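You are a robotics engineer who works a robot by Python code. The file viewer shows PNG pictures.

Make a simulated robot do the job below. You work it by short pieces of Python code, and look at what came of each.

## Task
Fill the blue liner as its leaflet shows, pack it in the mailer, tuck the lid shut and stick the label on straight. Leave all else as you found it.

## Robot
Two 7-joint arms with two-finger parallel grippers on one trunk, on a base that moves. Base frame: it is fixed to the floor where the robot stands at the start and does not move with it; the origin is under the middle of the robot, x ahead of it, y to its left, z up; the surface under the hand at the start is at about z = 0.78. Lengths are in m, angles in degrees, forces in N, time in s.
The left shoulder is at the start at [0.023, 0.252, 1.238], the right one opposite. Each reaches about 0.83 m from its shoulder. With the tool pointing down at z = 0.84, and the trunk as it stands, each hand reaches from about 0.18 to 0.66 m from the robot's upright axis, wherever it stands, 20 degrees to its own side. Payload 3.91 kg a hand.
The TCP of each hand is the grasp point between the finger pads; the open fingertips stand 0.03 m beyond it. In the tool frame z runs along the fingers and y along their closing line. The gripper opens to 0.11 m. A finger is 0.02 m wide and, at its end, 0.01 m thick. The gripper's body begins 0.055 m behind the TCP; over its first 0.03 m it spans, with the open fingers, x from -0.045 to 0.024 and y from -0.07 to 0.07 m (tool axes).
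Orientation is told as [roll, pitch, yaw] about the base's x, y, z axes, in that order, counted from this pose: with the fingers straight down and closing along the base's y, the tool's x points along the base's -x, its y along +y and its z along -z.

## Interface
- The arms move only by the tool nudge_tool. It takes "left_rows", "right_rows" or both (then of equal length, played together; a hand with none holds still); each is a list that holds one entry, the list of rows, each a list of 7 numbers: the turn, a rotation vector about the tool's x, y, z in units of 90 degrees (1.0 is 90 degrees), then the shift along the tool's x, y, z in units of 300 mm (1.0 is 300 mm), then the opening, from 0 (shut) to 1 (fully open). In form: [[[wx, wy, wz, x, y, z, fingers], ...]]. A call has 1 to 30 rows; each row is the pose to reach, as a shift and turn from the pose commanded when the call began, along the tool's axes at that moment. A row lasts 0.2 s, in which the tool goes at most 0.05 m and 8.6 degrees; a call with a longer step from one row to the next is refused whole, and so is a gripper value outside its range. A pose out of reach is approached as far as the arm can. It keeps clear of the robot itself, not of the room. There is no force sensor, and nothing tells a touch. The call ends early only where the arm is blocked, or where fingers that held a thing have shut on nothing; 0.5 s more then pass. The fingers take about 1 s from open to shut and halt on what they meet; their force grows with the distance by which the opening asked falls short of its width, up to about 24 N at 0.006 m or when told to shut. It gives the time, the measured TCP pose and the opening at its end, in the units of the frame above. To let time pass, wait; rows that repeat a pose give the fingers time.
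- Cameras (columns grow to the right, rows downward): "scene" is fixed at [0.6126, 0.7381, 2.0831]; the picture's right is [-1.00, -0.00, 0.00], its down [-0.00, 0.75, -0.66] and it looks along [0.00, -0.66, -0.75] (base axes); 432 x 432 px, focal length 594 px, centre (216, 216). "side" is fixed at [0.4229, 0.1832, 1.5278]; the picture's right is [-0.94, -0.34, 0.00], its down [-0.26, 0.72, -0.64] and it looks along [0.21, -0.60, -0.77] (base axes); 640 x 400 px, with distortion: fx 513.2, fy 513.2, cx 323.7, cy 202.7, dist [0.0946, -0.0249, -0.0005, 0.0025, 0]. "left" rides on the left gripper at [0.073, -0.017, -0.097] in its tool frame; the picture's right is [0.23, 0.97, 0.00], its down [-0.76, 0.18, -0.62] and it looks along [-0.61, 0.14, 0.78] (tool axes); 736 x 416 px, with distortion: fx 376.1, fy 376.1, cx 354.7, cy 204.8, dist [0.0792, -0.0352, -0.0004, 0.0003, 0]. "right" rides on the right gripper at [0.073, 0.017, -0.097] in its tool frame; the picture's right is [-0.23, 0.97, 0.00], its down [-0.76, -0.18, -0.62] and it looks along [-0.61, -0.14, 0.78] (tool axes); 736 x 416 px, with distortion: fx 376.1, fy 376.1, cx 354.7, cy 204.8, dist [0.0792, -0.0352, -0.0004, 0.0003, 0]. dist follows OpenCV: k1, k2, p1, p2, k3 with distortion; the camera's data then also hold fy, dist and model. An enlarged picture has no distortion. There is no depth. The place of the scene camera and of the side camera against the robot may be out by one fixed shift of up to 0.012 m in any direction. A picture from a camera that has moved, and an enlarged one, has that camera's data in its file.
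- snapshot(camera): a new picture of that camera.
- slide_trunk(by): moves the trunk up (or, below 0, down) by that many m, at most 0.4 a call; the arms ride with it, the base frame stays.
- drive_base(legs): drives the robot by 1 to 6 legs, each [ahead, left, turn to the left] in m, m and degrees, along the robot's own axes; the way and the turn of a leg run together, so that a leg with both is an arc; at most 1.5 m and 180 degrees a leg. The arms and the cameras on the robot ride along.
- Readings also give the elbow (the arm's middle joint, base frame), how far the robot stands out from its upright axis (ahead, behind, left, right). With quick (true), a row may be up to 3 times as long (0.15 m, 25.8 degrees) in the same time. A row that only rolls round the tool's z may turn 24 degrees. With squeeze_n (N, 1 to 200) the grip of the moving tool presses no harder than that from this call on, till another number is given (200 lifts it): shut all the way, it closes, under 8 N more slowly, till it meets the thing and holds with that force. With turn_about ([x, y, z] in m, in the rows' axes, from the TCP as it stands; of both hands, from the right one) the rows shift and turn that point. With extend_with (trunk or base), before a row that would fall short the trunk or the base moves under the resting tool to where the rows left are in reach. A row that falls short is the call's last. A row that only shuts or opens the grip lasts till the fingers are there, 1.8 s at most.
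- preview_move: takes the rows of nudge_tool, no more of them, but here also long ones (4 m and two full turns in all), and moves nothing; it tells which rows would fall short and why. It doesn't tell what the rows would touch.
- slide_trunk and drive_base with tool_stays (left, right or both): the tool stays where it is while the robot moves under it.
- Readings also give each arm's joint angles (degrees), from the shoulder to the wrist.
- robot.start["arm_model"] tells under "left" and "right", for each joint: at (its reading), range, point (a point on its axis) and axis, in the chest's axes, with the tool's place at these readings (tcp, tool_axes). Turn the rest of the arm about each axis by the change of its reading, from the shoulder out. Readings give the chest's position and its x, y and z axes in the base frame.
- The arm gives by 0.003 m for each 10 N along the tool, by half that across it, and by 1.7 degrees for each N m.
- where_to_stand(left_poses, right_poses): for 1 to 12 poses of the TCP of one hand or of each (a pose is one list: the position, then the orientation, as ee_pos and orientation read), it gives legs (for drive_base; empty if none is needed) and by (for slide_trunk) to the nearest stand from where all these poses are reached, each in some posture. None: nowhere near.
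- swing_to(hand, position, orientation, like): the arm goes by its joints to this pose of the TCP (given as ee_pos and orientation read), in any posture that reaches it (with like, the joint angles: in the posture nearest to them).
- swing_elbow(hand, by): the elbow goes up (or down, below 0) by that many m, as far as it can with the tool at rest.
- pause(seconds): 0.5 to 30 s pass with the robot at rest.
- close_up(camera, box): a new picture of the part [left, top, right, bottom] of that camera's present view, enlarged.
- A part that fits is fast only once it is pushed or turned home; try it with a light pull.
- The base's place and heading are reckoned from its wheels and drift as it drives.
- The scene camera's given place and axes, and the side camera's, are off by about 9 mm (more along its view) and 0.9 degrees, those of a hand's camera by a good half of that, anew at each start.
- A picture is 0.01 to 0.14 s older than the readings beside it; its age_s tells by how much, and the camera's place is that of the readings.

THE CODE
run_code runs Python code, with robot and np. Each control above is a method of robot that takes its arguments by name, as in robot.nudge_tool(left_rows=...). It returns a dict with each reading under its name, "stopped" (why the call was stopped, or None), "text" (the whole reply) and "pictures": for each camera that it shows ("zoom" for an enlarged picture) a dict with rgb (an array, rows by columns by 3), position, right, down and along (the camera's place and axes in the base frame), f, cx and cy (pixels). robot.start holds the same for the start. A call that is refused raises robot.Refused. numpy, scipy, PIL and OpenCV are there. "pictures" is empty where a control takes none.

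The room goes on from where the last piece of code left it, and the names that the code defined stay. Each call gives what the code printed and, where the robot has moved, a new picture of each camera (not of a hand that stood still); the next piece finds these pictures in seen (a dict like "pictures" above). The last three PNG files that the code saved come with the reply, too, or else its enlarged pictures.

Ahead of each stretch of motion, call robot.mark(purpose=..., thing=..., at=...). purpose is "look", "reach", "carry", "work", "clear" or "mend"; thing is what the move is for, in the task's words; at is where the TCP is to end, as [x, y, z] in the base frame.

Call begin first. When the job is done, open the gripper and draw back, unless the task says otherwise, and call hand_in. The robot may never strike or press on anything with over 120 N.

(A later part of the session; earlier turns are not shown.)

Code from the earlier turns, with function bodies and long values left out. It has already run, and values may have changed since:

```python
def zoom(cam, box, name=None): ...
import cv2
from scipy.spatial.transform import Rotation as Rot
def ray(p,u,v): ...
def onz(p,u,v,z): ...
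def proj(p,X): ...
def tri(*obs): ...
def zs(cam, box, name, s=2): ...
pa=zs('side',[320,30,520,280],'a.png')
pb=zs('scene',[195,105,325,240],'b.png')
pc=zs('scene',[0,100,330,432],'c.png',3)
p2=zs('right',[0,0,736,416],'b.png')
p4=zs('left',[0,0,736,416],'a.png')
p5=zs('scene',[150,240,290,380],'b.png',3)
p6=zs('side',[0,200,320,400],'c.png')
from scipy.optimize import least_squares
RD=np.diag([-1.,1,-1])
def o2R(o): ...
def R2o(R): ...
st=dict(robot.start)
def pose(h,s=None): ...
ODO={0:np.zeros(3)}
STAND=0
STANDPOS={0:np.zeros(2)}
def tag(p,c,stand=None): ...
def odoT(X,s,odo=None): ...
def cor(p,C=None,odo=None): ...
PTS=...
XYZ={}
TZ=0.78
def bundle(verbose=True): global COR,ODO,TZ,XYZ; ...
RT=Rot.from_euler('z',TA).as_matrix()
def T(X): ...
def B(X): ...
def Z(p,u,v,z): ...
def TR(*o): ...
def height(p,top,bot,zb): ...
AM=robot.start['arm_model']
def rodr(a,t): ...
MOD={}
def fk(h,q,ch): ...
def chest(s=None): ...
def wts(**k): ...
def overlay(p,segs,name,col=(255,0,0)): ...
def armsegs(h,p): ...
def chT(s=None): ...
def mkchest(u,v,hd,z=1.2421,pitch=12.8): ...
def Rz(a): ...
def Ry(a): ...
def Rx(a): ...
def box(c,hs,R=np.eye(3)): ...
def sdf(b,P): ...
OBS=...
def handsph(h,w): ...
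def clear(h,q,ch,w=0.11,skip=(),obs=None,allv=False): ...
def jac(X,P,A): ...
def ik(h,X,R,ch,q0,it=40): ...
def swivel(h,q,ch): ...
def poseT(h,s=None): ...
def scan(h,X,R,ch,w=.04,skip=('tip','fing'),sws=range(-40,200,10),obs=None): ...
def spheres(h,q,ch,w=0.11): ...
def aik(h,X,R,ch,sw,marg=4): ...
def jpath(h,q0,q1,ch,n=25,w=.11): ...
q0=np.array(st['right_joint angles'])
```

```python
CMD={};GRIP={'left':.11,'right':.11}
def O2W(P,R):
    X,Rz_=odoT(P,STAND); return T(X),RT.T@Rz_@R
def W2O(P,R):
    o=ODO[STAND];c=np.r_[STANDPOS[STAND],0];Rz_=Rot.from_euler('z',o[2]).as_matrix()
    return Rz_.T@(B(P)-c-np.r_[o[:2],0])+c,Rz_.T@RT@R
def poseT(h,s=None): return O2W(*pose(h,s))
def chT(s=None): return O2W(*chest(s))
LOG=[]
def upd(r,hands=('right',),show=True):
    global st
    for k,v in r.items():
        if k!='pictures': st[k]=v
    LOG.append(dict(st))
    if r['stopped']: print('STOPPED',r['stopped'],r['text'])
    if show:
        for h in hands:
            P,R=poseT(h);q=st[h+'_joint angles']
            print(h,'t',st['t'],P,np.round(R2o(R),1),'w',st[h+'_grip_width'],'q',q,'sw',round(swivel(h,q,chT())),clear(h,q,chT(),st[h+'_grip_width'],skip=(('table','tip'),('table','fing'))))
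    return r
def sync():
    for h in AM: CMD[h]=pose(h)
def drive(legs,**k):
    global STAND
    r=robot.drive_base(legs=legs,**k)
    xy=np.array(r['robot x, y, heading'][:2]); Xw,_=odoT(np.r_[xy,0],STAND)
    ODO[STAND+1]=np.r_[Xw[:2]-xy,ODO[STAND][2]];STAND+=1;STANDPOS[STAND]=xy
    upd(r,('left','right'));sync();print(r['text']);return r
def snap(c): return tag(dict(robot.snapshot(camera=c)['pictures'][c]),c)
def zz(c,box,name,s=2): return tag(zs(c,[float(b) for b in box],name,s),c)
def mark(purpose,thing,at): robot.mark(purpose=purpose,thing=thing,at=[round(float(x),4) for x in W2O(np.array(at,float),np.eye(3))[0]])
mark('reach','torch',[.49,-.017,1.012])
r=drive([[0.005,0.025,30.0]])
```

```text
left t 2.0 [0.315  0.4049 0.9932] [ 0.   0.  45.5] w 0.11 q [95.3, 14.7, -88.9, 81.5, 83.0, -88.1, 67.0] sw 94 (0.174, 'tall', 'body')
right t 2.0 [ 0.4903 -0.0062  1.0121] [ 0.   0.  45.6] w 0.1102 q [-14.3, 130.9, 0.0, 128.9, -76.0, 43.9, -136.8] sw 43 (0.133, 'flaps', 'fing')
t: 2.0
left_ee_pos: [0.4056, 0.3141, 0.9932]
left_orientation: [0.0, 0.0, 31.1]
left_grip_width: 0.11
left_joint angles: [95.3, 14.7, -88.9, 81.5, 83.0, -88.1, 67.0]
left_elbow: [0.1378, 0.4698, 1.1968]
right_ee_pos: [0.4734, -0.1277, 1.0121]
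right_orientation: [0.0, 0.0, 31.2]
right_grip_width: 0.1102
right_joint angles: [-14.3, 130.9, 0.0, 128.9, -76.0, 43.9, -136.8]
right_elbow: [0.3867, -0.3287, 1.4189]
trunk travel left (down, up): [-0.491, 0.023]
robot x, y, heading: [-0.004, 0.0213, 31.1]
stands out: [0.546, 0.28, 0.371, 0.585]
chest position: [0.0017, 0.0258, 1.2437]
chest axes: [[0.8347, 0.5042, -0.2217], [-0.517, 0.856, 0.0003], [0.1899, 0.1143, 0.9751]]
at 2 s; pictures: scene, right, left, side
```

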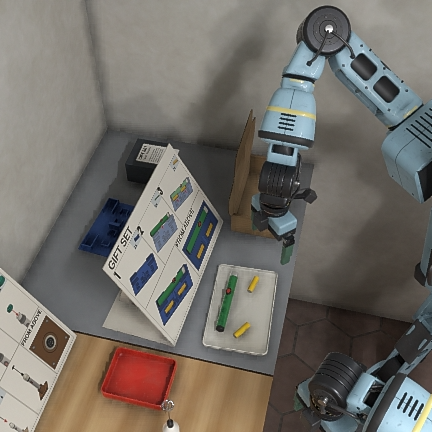

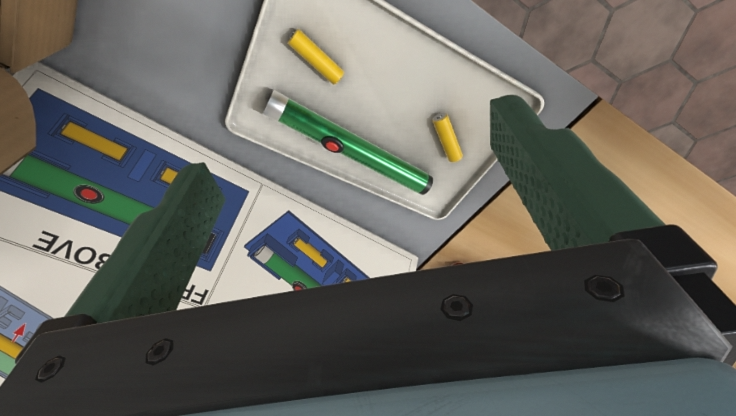

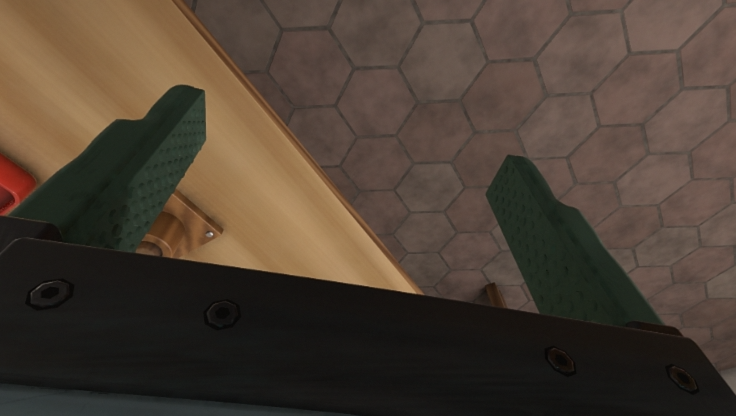

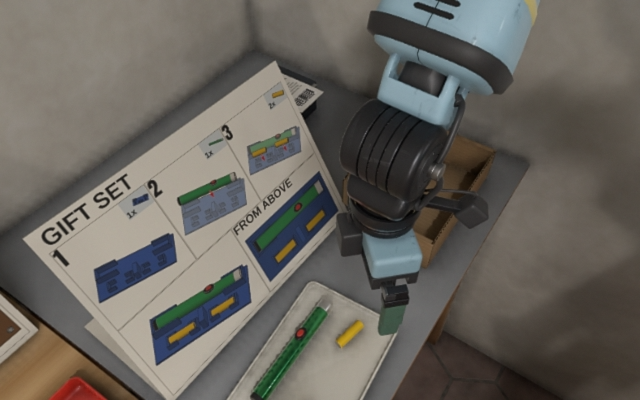

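```python
r1=zz('right',[0,0,736,416],'a.png')
s1=zz('side',[220,270,428,400],'b.png')
c1=zz('scene',[190,220,330,360],'c.png',3)
def blobs(p,kind,amin=60):
    hsv=cv2.cvtColor(p['rgb'],cv2.COLOR_RGB2HSV).astype(int);H,Sx,V=hsv[...,0],hsv[...,1],hsv[...,2]
    m={'y':(H>=18)&(H<=32)&(Sx>140)&(V>70),'r':((H<7)|(H>172))&(Sx>130)&(V>70)}[kind].astype(np.uint8)
    m=cv2.morphologyEx(m,cv2.MORPH_CLOSE,np.ones((5,5),np.uint8))
    cs,_=cv2.findContours(m,cv2.RETR_EXTERNAL,cv2.CHAIN_APPROX_NONE);o=[]
    for c in cs:
        c=cv2.convexHull(c);M=cv2.moments(c)
        if M['m00']>amin: o.append((round(M['m10']/M['m00']+.5,1),round(M['m01']/M['m00']+.5,1),int(M['m00'])))
    return o
for n,p in(('r1',r1),('s1',s1),('c1',c1),('p2',p2),('p4',p4),('p6',p6),('pa',pa),('pb',pb),('p5',p5)): print(n,blobs(p,'y'),blobs(p,'r'))
```

```text
r1 [(36.6, 685.9, 1539), (630.8, 506.7, 1211), (347.2, 351.1, 551), (204.0, 283.5, 3285), (909.5, 276.3, 2605), (641.7, 112.0, 4215)] [(63.2, 658.0, 200), (192.7, 388.4, 394), (674.2, 290.9, 334)]
s1 [(799.3, 391.4, 10940), (40.1, 212.9, 3864)] [(494.8, 387.8, 1353)]
c1 [(481.5, 1017.6, 8999), (588.1, 590.2, 6718), (97.9, 291.2, 3742), (178.8, 92.0, 3267)] [(356.2, 654.8, 1010), (90.0, 38.4, 398)]
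p2 [(1240.4, 312.0, 2424)] []
p4 [(415.3, 514.7, 1149), (323.4, 455.5, 458), (7.4, 293.7, 351), (560.2, 120.5, 5195)] [(767.6, 531.0, 20784), (257.9, 155.2, 486)]
p6 [(715.1, 529.9, 2921), (875.9, 426.5, 2458), (1126.7, 204.9, 2470), (1246.7, 82.5, 2151)] [(312.6, 756.5, 14223), (819.5, 350.2, 258), (1177.1, 28.2, 255)]
pa [(214.9, 701.9, 1526), (310.4, 604.1, 1324), (131.0, 385.3, 657), (201.9, 354.1, 582), (191.1, 200.9, 424)] [(254.9, 561.1, 154)]
pb [(107.8, 799.4, 1560)] [(46.3, 762.4, 172)]
p5 [(851.6, 832.6, 8885), (180.0, 619.5, 3460), (296.4, 456.9, 3068), (468.3, 105.6, 3587)] [(112.9, 1183.7, 51217), (726.4, 469.1, 855), (219.0, 369.1, 320)]
at 2 s; pictures: a.png, b.png, c.png
```

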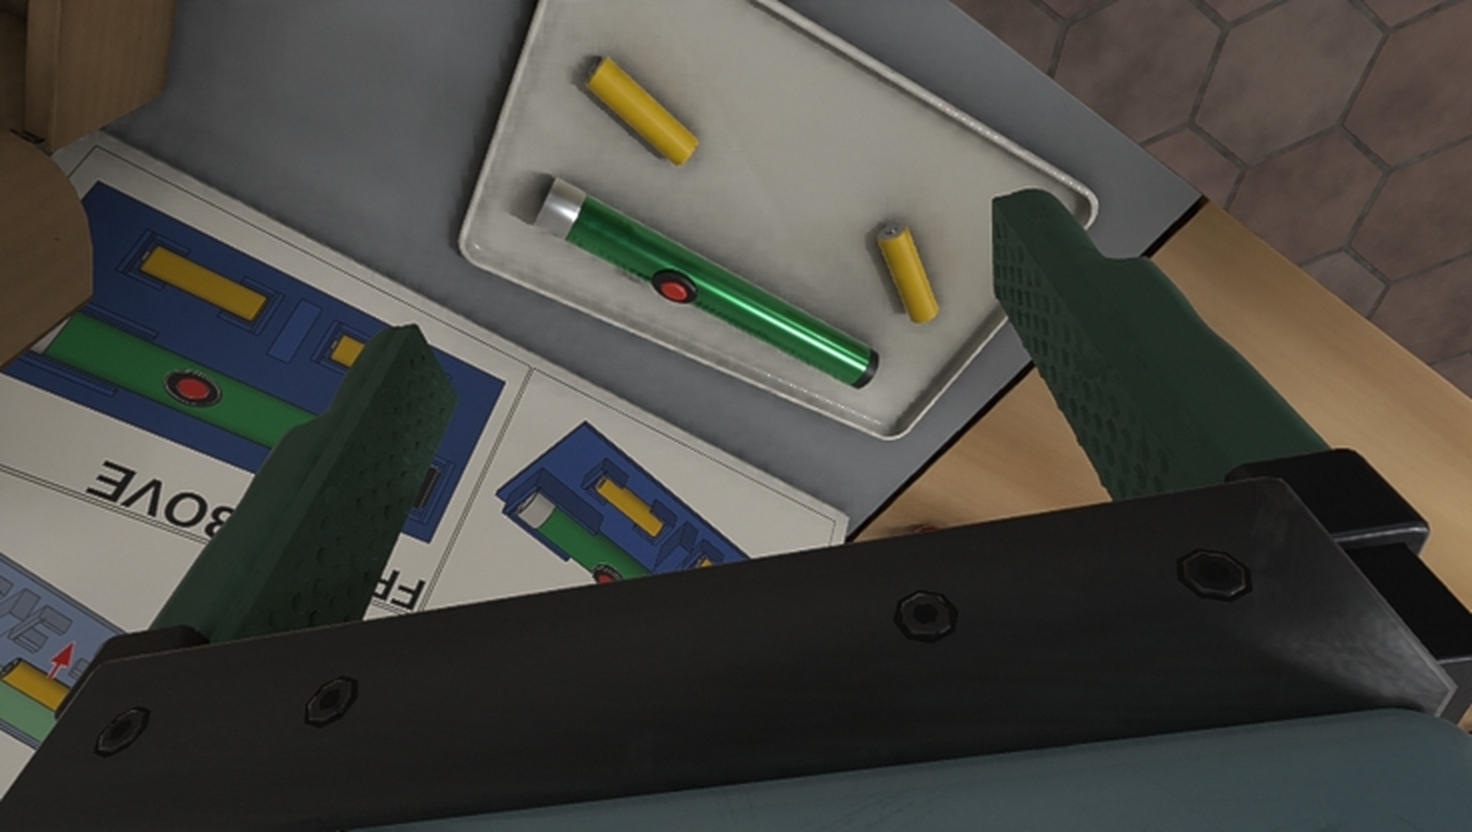

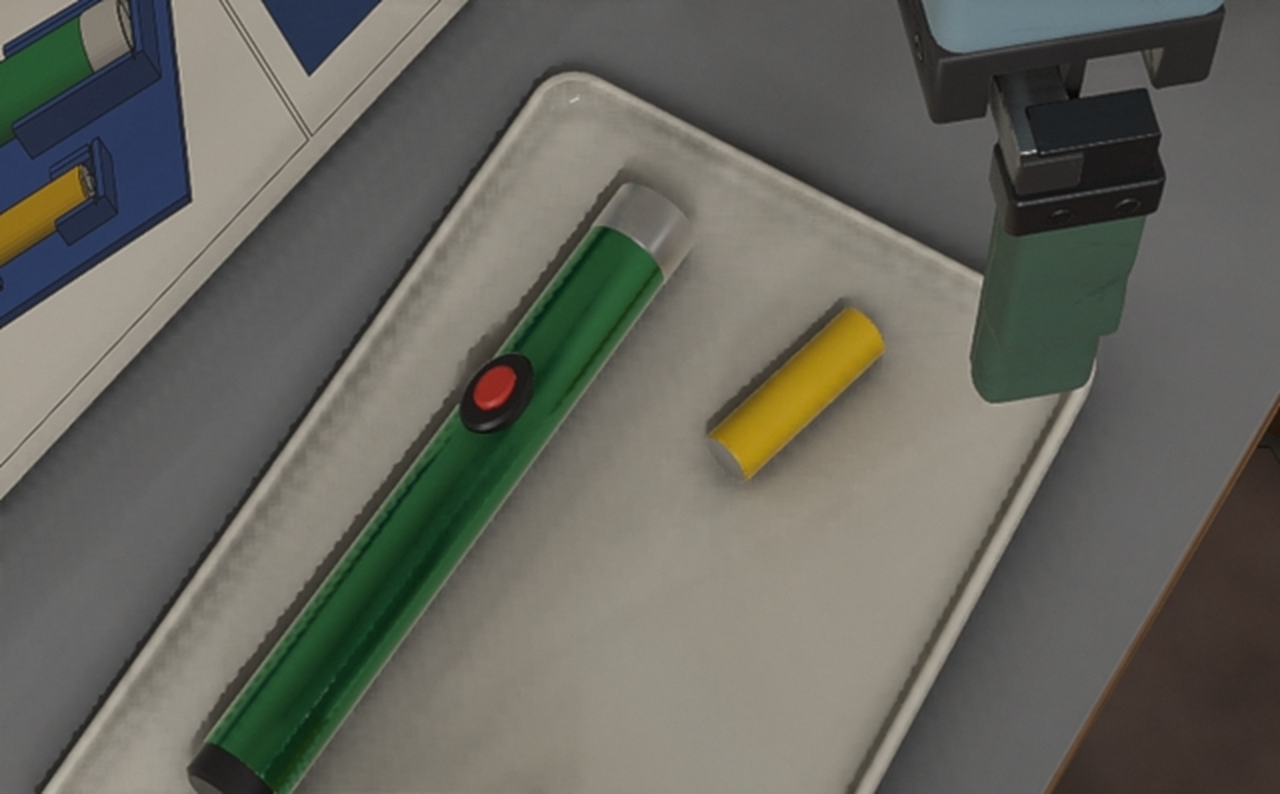

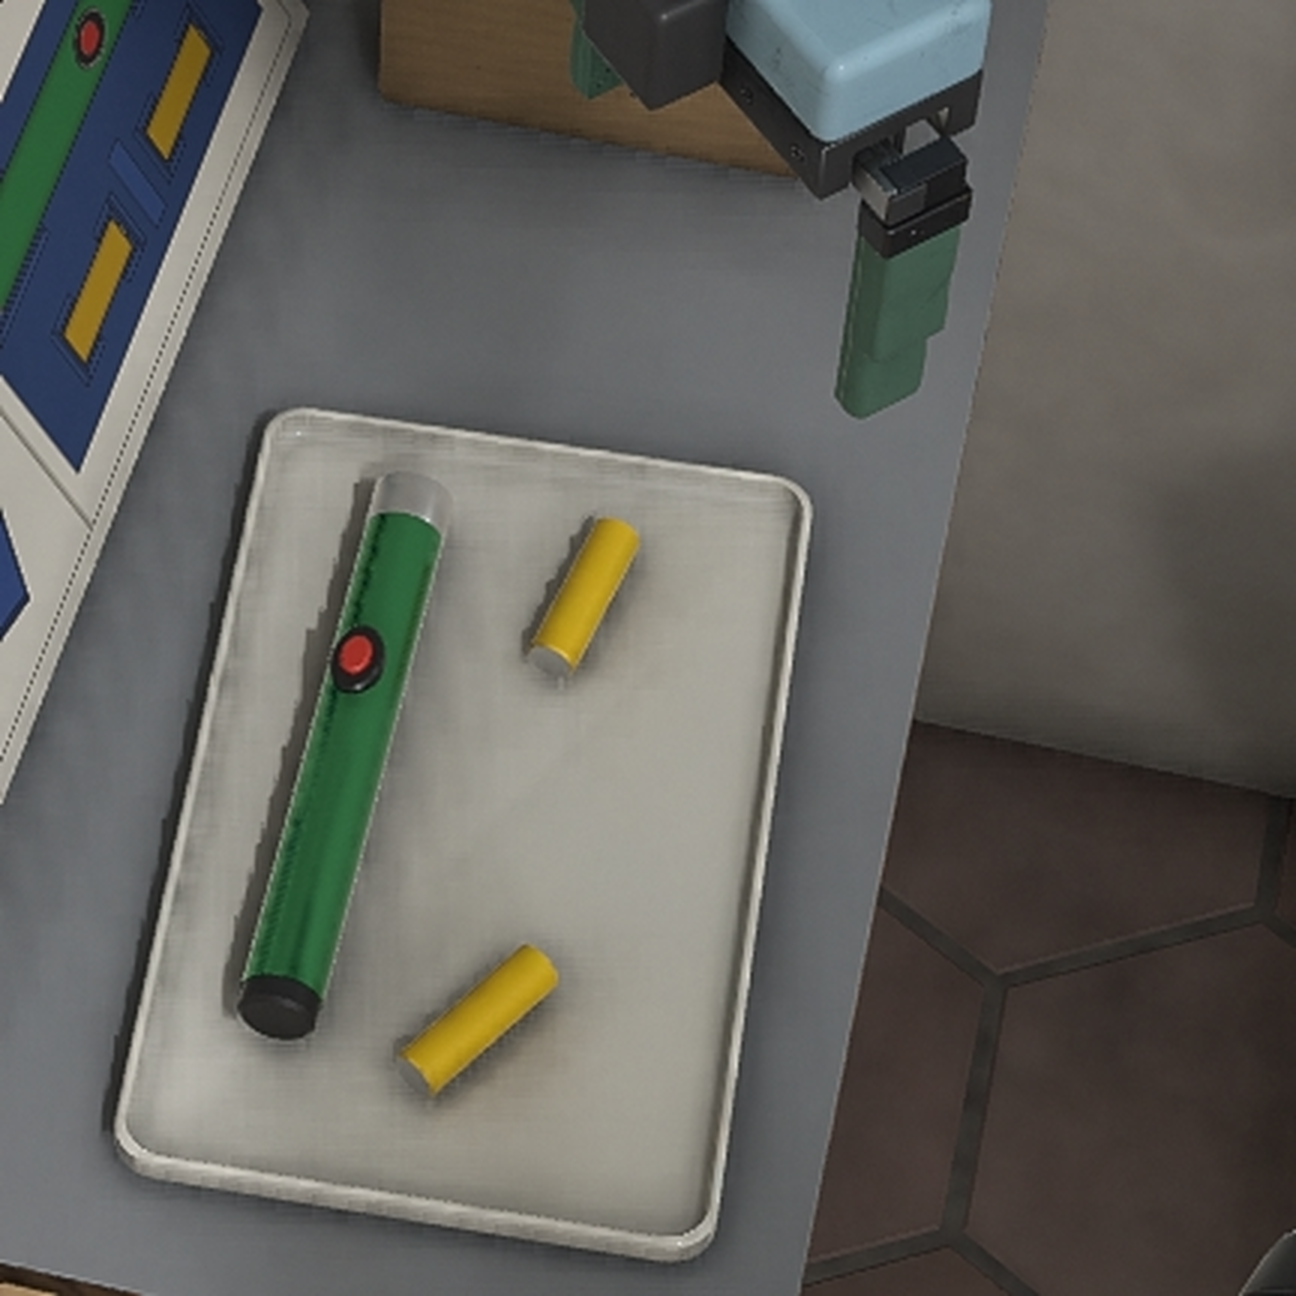

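```python
PTS['cellA']=[(p4,560.2,120.5),(p5,851.6,832.6),(r1,909.5,276.3),(c1,481.5,1017.6)]
PTS['cellB']=[(p2,1240.4,312),(r1,641.7,112),(s1,799.3,391.4),(c1,588.1,590.2)]
del PTS['cellB-'],PTS['trayFR'],PTS['trayBL'],PTS['trayBR'],PTS['tail']
PTS['button']=[(p4,257.9,155.2),(p5,726.4,469.1),(r1,674.2,290.9),(s1,494.8,387.8),(c1,356.2,654.8)]
PTS['pbut']=[(r1,192.7,388.4),(c1,90,38.4),(p6,1177.1,28.2),(pa,254.9,561.1),(pb,46.3,762.4)]
PTS['pcell']=[(r1,204,283.5),(c1,178.8,92),(pa,310.4,604.1),(pb,107.8,799.4)]
PTS['pcell1']=[(c1,97.9,291.2),(pa,214.9,701.9),(p5,468.3,105.6),(p6,1126.7,204.9)]
PTS['leafBLin']+=[(r1,835,521)];PTS['leafmid']+=[(r1,531,369),(s1,310,138)];PTS['leafblue']+=[(r1,506,382),(s1,310,77)]
PTS['leafBR']+=[(r1,96,130),(c1,309,5)];PTS['tableFL']=[(p5,1141,1252),(r1,1201,193)]
bundle()
X=np.array([.578,.047,.915]);R=Rz(-89)@RD
q=[q for q in aik('right',X,R,chT(),85) if q[5]>0 and q[1]<90][0]
print(q,jpath('right',np.array(st['right_joint angles']),q,chT()))
def swing(h,X,R,q):
    P,Ro=W2O(np.array(X),R)
    r=robot.swing_to(hand=h,position=P.tolist(),orientation=R2o(Ro).tolist(),like=[float(a) for a in q])
    upd(r,(h,));CMD[h]=(P,Ro) if not r['stopped'] else pose(h);return r
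if jpath('right',np.array(st['right_joint angles']),q,chT())[2][0]>.035:
    mark('reach','torch',[.576,.047,.818])
    r=swing('right',X,R,q);print(r['text'])
```

```text
FLtop [ 0.4171 -0.3146  0.8504] [0.7 0.6 0.7 0.4]
FRtop [ 0.3554 -0.5612  0.8445] [0.6 1.4 0.3]
FLbot [ 0.4159 -0.3144  0.7804] [0.6 1.4 0.2]
BLbot [ 0.5533 -0.3489  0.7798] [0.6 0.4 0.7]
BLtop [ 0.5533 -0.3466  0.8481] [0.2 0.8 0.2]
notch [ 0.387  -0.4367  0.8354] [0.1 0.1]
leafTR [ 0.719  -0.4244  1.0423] [0.  0.1]
leafBR [ 0.5742 -0.3727  0.7901] [0.8 0.7 0.5 3.3 2.9]
leafTL [ 0.8454 -0.0226  1.0425] [0.1 0.5]
leafBLin [0.7004 0.0125 0.7895] [0.8 0.3 0.2 0.4]
leafmid [ 0.6402 -0.1787  0.7904] [0.1 0.  0.7 0.3]
leafblue [ 0.6438 -0.189   0.802 ] [0.2 0.7 0.1 0.1]
leafblue2 [ 0.7232 -0.0021  0.8381] [0.1 0.4]
leafblue3 [ 0.6851 -0.2019  0.8779] [0.3 1.2]
foot [ 0.8832 -0.0345  0.7818] [0.2 0.5]
cellA [ 0.5346 -0.0179  0.7917] [0.1 0.4 0.5 0.4]
button [ 0.566  -0.1226  0.8083] [0.3 0.3 0.3 0.1 0.2]
tableFR [ 0.2827 -0.6199  0.7796] [0.2 1.2]
tableFL [0.464  0.0956 0.779 ] [1.5 0.7]
cellB [ 0.4992 -0.1548  0.7918] [0.3 0.2 0.3 0.7]
pbut [ 0.6412 -0.3061  0.857 ] [0.1 0.1 0.2 0.1 0.1]
pcell [ 0.6152 -0.3174  0.819 ] [0.4 0.1 0.3 0.2]
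pcell1 [ 0.6385 -0.2411  0.82  ] [0.2 0.2 0.3 0.1]
known right [ 0.  -0.5]
known right [ 0.3 -0.1]
known right [-0.   0.1]
known right [0.  0.5]
known left [ 0.2 -0.3]
known left [0.3 0.2]
known left [-0.3 -0.2]
known left [-0.2  0.5]
known side [ 1.4 -0.7]
known scene [ 1.4 -0.6]
known scene [ 0.  -0.3]
scene [-0.518   0.7582  0.2666] [-0.0009 -0.0022  0.001 ]
side [-0.0906 -0.0506 -0.423 ] [0.0016 0.0093 0.0116]
left [-0.0451 -0.1728  0.031 ] [-0.0022  0.0019  0.006 ]
right [ 0.4071 -0.0868  0.0615] [ 0.0034 -0.0001 -0.0015]
TZ 0.7797220046906562 {0: array([0., 0., 0.]), 1: array([-0.0016, -0.0007, -0.0152])} 17.456419574201075
[  83.3715   65.908   -88.1958  100.4369 -100.907    75.8416  -10.6053] (np.float64(0.125), np.float64(0.008), (0.053, 'flaps', 'body'))
right t 6.4 [0.5774 0.0469 0.9143] [  0.1  -0.1 -89.1] w 0.1102 q [81.9, 65.8, -86.4, 100.3, -101.4, 76.6, -10.7] sw 86 (0.07, 'leaf', 'tip')
t: 6.4
left_ee_pos: [0.4052, 0.3145, 0.9933]
left_orientation: [0.0, 0.0, 31.1]
left_grip_width: 0.11
left_joint angles: [95.2, 14.6, -89.0, 81.4, 83.0, -88.0, 66.9]
left_elbow: [0.1374, 0.4657, 1.1984]
right_ee_pos: [0.5743, -0.0884, 0.9143]
right_orientation: [0.1, -0.1, -102.6]
right_grip_width: 0.1102
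right_joint angles: [81.9, 65.8, -86.4, 100.3, -101.4, 76.6, -10.7]
right_elbow: [0.4288, -0.3493, 1.1826]
trunk travel left (down, up): [-0.491, 0.023]
robot x, y, heading: [-0.0041, 0.0214, 31.2]
stands out: [0.546, 0.28, 0.371, 0.611]
chest position: [0.0014, 0.0275, 1.243]
chest axes: [[0.835, 0.5049, -0.219], [-0.5174, 0.8557, 0.0], [0.1874, 0.1133, 0.9757]]
at 6 s; pictures: scene, right, side
```

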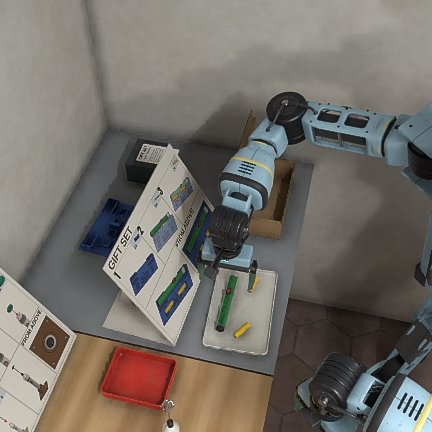

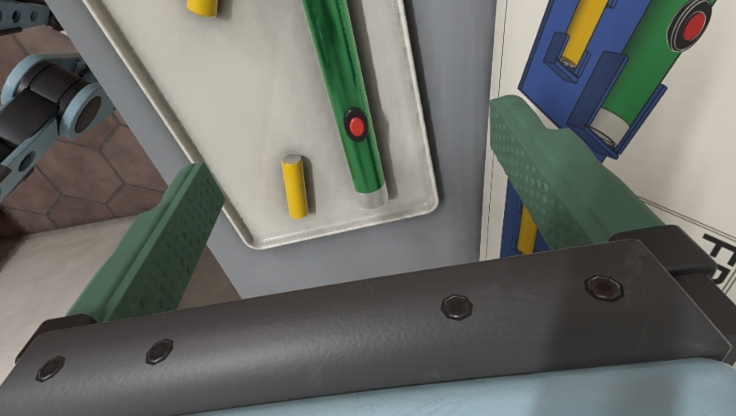

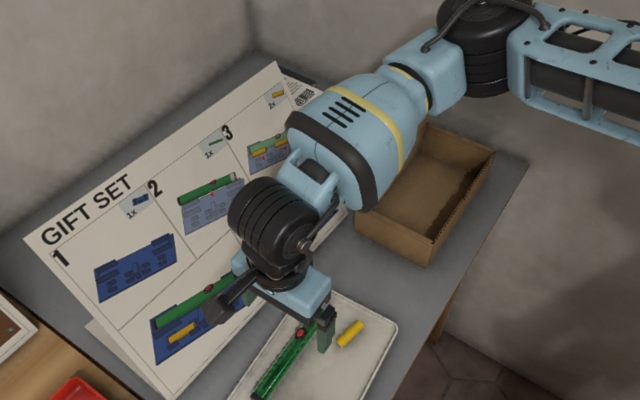

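```python
r2=zz('right',[0,0,736,416],'a.png')
r2z=zz('right',[240,80,480,230],'b.png')
s2=zz('side',[220,260,400,380],'c.png')
print(blobs(r2,'y'),blobs(r2,'r'));print(blobs(r2z,'y'),blobs(r2z,'r'))
print(proj(cor(r2z),[XYZ['button'],XYZ['cellB']]))
```

```text
[(1065.9, 466.6, 2202), (598.6, 377.2, 4071), (1171.0, 58.9, 5830), (418.0, 15.6, 1640)] [(723.9, 250.4, 876), (1382.8, 61.8, 1220)]
[(375.0, 597.4, 33388)] [(719.3, 256.1, 6690)]
[[723.0098 248.3775]
 [372.8061 604.1267]]
at 6 s; pictures: a.png, b.png, c.png
```

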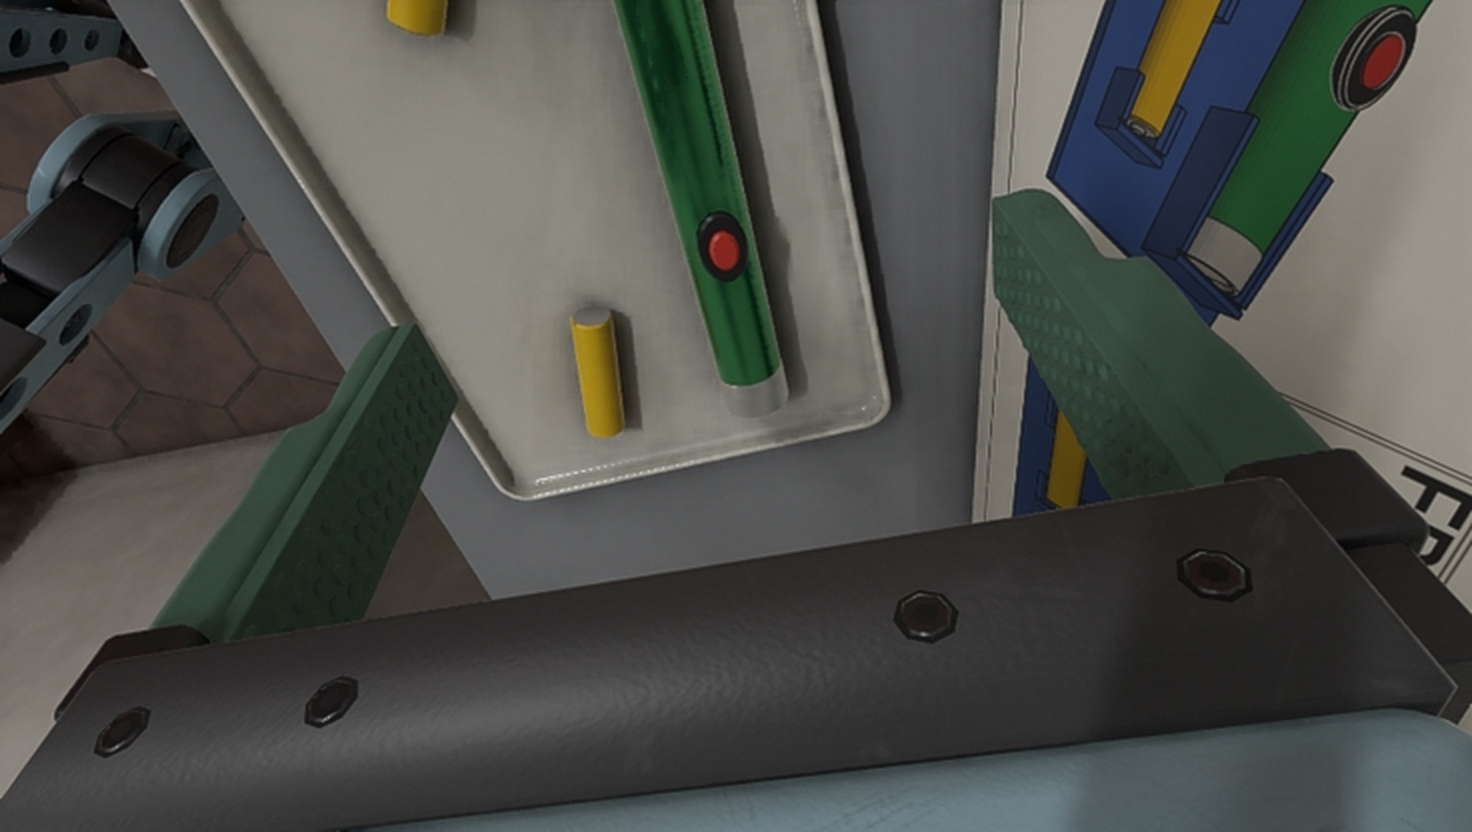

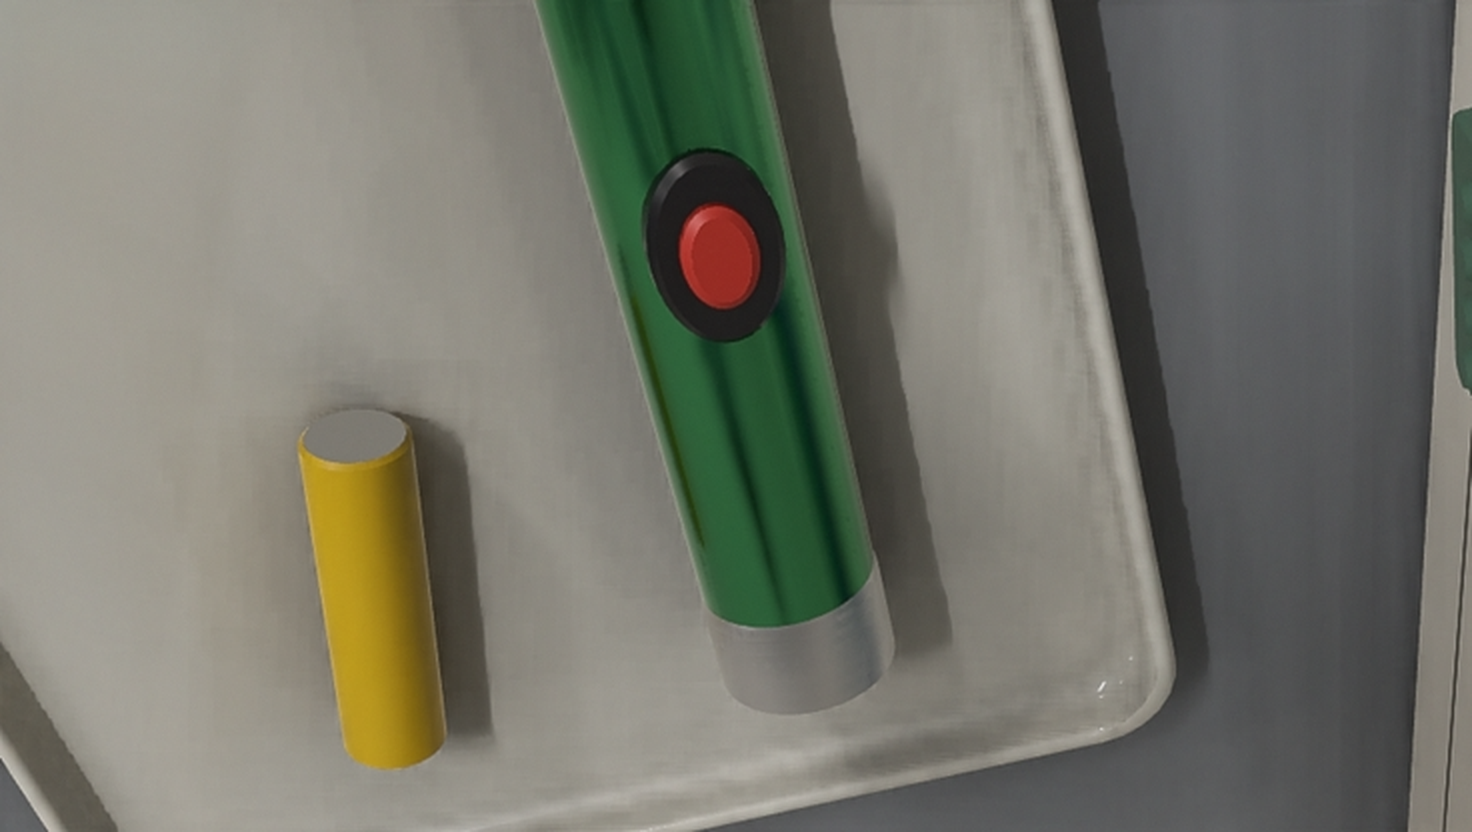

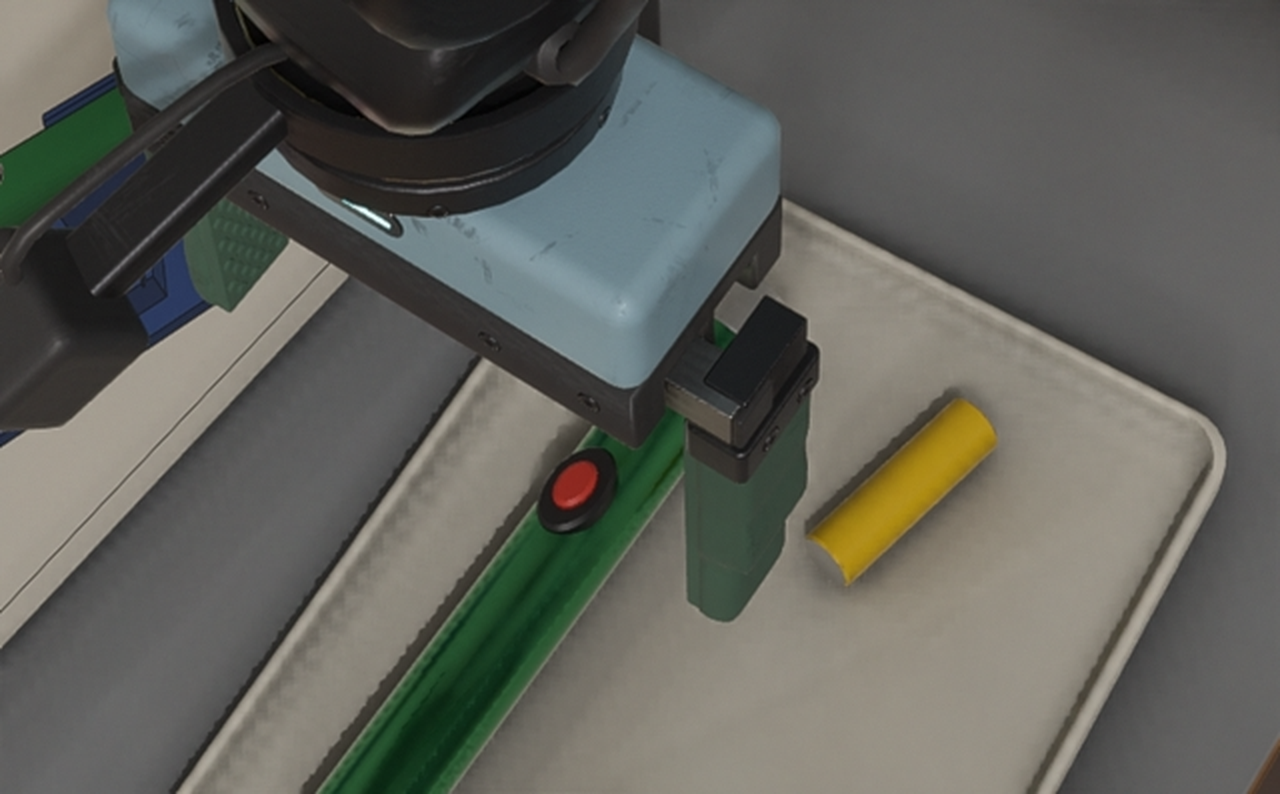

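```python
PTS['button']+=[(r2z,719.3,256.1)];PTS['cellB']+=[(r2z,375,600)]
PTS['pbut2']=[(r2,1382.8,61.8),(p6,819.5,350.2),(p5,219,369.1)]
PTS['leafBR']=PTS['leafBR'][:3]
PTS['lb4']=[(r2,1046,178),(p5,399,413),(s1,191,202),(r1,586,420)]
PTS['cellBm']=[(r2z,355,437),(s1,729,458),(c1,550,661)]
bundle(False)
for n in('cellA','cellB','cellBm','button'): print(n,T(XYZ[n]))
def rayT(p,u,v):
    o,d=ray(cor(p),u,v);return T(o),T(d)
def fitcyl(obs,c0,a0,r0,fixz=None,fixr=None):
    rs=[rayT(*o) for o in obs]
    def un(x):
        a=np.array([np.cos(x[2]),np.sin(x[2]),0]);n=np.array([-np.sin(a0),np.cos(a0),0])
        return np.array([c0[0],c0[1],fixz or x[1]])+n*x[0],a,fixr or x[3]
    def f(x):
        c,a,r=un(x);return np.array([abs((o-c)@np.cross(d,a))/np.linalg.norm(np.cross(d,a))-r for o,d in rs])*1000
    s=least_squares(f,[0,c0[2],a0,r0]);c,a,r=un(s.x);print('cyl',c,np.degrees(s.x[2]),r,np.round(s.fun,2));return c,a,r
tc,tax,trr=fitcyl([(r2z,532,0),(r2z,752,0),(r2z,704,597),(r2z,874,555),(r2,613,0),(r2,704,0),(s1,597,226),(s1,667,275),(s1,207,741),(s1,296,790),(c1,370,515),(c1,444,535),(c1,242,983),(c1,324,993),(r1,586,194),(r1,565,240),(r1,869,346),(r1,851,387),(p4,126,39),(p4,107,95),(p4,545,225),(p4,527,273)],[.576,.041,.795],np.radians(-89),.0117)
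for p,uv in((c1,(277,1014)),(s1,(230,785)),(r1,(544,199)),(r1,(872,371)),(p4,(548,253))): print(T(Z(p,*uv,tc[2])))
print('knee',[T(Z(r2,120,170,z)) for z in(.35,.45,.55)])
def interp(keys,v=0.18,wv=36,n=None,blend=0.04,ease=(True,True)):
    """keys: list of (P,R,w); smooth path sampled every 0.2 s (first key = start)"""
    P=np.array([k[0] for k in keys],float);W=np.array([k[2] for k in keys],float);Rs=Rot.from_matrix([k[1] for k in keys])
    dur=[max(np.linalg.norm(P[i+1]-P[i])/(keys[i+1][3] if len(keys[i+1])>3 else v),np.degrees((Rs[i].inv()*Rs[i+1]).magnitude())/wv,abs(W[i+1]-W[i])/.1,.02) for i in range(len(P)-1)]
    tk=np.r_[0,np.cumsum(dur)];dt=.01;ts=np.linspace(0,tk[-1],max(int(tk[-1]/dt),4))
    from scipy.spatial.transform import Slerp
    Q=Slerp(tk,Rs)(ts).as_quat()
    for i in range(1,len(Q)):
        if Q[i]@Q[i-1]<0:Q[i]*=-1
    D=np.c_[np.stack([np.interp(ts,tk,P[:,j]) for j in range(3)],1),Q,np.interp(ts,tk,W)]
    k=np.hanning(int(blend*1000)+3)[1:-1];k/=k.sum();m=len(k)-1
    D=np.vstack([np.repeat(D[:1],m,0),D,np.repeat(D[-1:],m,0)]);D=np.stack([np.convolve(D[:,j],k,'valid') for j in range(8)],1)
    n=n or int(np.ceil(len(D)*dt/.2));D=D[np.round(np.linspace(0,len(D)-1,n+1)).astype(int)][1:]
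    return [(d[:3],Rot.from_quat(d[3:7]).as_matrix(),d[7]) for d in D]
def cur(h): return (*O2W(*CMD[h]),GRIP[h])
def path(h,keys,**k): return interp([cur(h)]+[(np.array(a[0],float),)+tuple(a[1:]) for a in keys],**k)
SK=(('table','tip'),('table','fing'))
def sim(h,tr,skip=SK,q=None,ch=None,held=None,verbose=False,sw=None):
    ch=ch or chT();q=np.array(st[h+'_joint angles'] if q is None else q,float);out=[];sws=[];es=0
    for P,R,w in tr:
        if sw is not None:
            c=aik(h,P,R,ch,sw,0)
            if c: q=min(c,key=lambda a:np.abs(a-q).sum())
        q,e=ik(h,P,R,ch,q);c=clear(h,q,ch,w,skip);es=max(es,e)
        if held is not None:
            pts_=held[:,:3]@R.T+P
            c=min([c]+[(round(float((sdf(b,pts_)-held[:,3]).min()),3),k,'held') for k,b in OBS.items() if k not in skip and (k,'held') not in skip and k!='table'])
        out.append(c);sws.append(round(swivel(h,q,ch)))
        if verbose: print(P,np.round(q),sws[-1],c,round(e,4))
    print(h,'rows',len(tr),'min',min(out),'at',out.index(min(out)),'sw',sws[::max(1,len(sws)//8)],sws[-1],'q',np.round(q),'err',round(es,4));return q
def torows(h,tr):
    P0,R0_=CMD[h];rows=[]
    for P,R,w in tr:
        P,R=W2O(P,R);rows.append([float(x) for x in np.r_[Rot.from_matrix(R0_.T@R).as_rotvec()/(np.pi/2),R0_.T@(P-P0)/.3,np.clip(w/.11,0,1)]])
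    return [rows]
def run(left=None,right=None,**k):
    trs={h:t for h,t in(('left',left),('right',right)) if t};n=max(map(len,trs.values()))
    trs={h:t+[t[-1]]*(n-len(t)) for h,t in trs.items()}
    for i in range(0,n,30):
        r=robot.nudge_tool(**{h+'_rows':torows(h,t[i:i+30]) for h,t in trs.items()},**k);upd(r,tuple(trs))
        for h,t in trs.items():
            e=t[i:i+30][-1];GRIP[h]=e[2];CMD[h]=W2O(e[0],e[1]) if not r['stopped'] else pose(h)
            print('  err mm',np.round((poseT(h)[0]-e[0])*1000,1),'deg',np.round(np.degrees(Rot.from_matrix(poseT(h)[1]@e[1].T).as_rotvec()),2))
        if r['stopped']: break
    return r
def prev(left=None,right=None): print(robot.preview_move(**{h+'_rows':torows(h,t[:30]) for h,t in(('left',left),('right',right)) if t})['text'])
```

```text
scene [-0.4094  0.7479  0.2789] [-0.0002  0.0008  0.003 ]
side [ 0.0657  0.0508 -0.4168] [0.0003 0.0117 0.0123]
left [-0.0884 -0.1982  0.0051] [-0.0021  0.0018  0.006 ]
right [ 0.3975 -0.0556  0.0941] [ 0.0032 -0.0001 -0.0018]
TZ 0.7801044179406493 {0: array([0., 0., 0.]), 1: array([-0.0014, -0.0012, -0.0135])} 14.603114547201905
cellA [0.5222 0.1154 0.7927]
cellB [ 0.5223 -0.0257  0.7915]
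cellBm [ 0.5273 -0.0026  0.7892]
button [0.5785 0.022  0.8091]
cyl [0.5756 0.041  0.795 ] -89.44159096087765 0.0109473177976213 [ 0.38  0.17 -0.07  0.41  0.03  0.62 -0.58 -0.12 -0.35  0.85 -0.15  0.12
  0.09 -0.14  0.18 -0.12  0.58 -0.19 -0.73 -0.2  -1.12  0.35]
[0.5747 0.1292 0.795 ]
[0.5755 0.1272 0.795 ]
[ 0.5757 -0.0447  0.795 ]
[0.5733 0.1333 0.795 ]
[0.5751 0.1295 0.795 ]
knee [array([ 0.0294, -0.0139,  0.35  ]), array([0.1151, 0.0066, 0.45  ]), array([0.2008, 0.0272, 0.55  ])]
at 6 s; pictures: none, as the robot has not moved
```

```python
Rg=Rz(.56)@Ry(5.5)@Rz(-90)@RD
axp=np.array([.5756,.043,.795]);Pg=axp-.024*Rg[:,2];print(Pg,Rg[:,2])
tr=path('right',[(Pg-.035*Rg[:,2],Rg,.037,.12),(Pg,Rg,.037,.06)])
Pl,Rl,_=cur('left')
tl=path('left',[(Pl+[-.22,0,0],Rl,.11)],v=.16)
sim('right',tr);sim('left',tl);prev(tl,tr)
mark('reach','torch',Pg)
r=run(left=tl,right=tr)
r3=zz('right',[240,30,520,230],'a.png')
s3=zz('side',[240,300,350,390],'b.png')
```

```text
[0.5779 0.043  0.8189] [-0.0958 -0.0009 -0.9954]
right rows 9 min (0.049, 'leaf', 'body') at 7 sw [86, 85, 84, 83, 82, 82, 81, 81, 81] 81 q [ 73.  60. -89.  87. -99.  67. -18.] err 0
left rows 9 min (0.177, 'tall', 'body') at 0 sw [94, 94, 93, 93, 93, 93, 92, 92, 92] 92 q [ 93.  50. -90. 129.  80. -88.  80.] err 0
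every row is in reach
left t 8.7 [0.098  0.3975 0.9928] [ 0.   0.  44.7] w 0.11 q [92.7, 50.0, -90.1, 129.4, 80.1, -88.1, 79.6] sw 92 (0.371, 'table', 'carr')
right t 8.7 [0.5773 0.0426 0.8192] [ -5.6   0.  -89.4] w 0.0367 q [72.6, 59.7, -88.0, 86.9, -98.9, 66.9, -18.2] sw 81 (0.049, 'leaf', 'body')
  err mm [-1.1 -1.5 -0.4] deg [ 0.  0. -0.]
  err mm [-0.6 -0.4  0.3] deg [-0.    0.1   0.04]
at 9 s; pictures: scene, right, left, side, a.png, b.png
```

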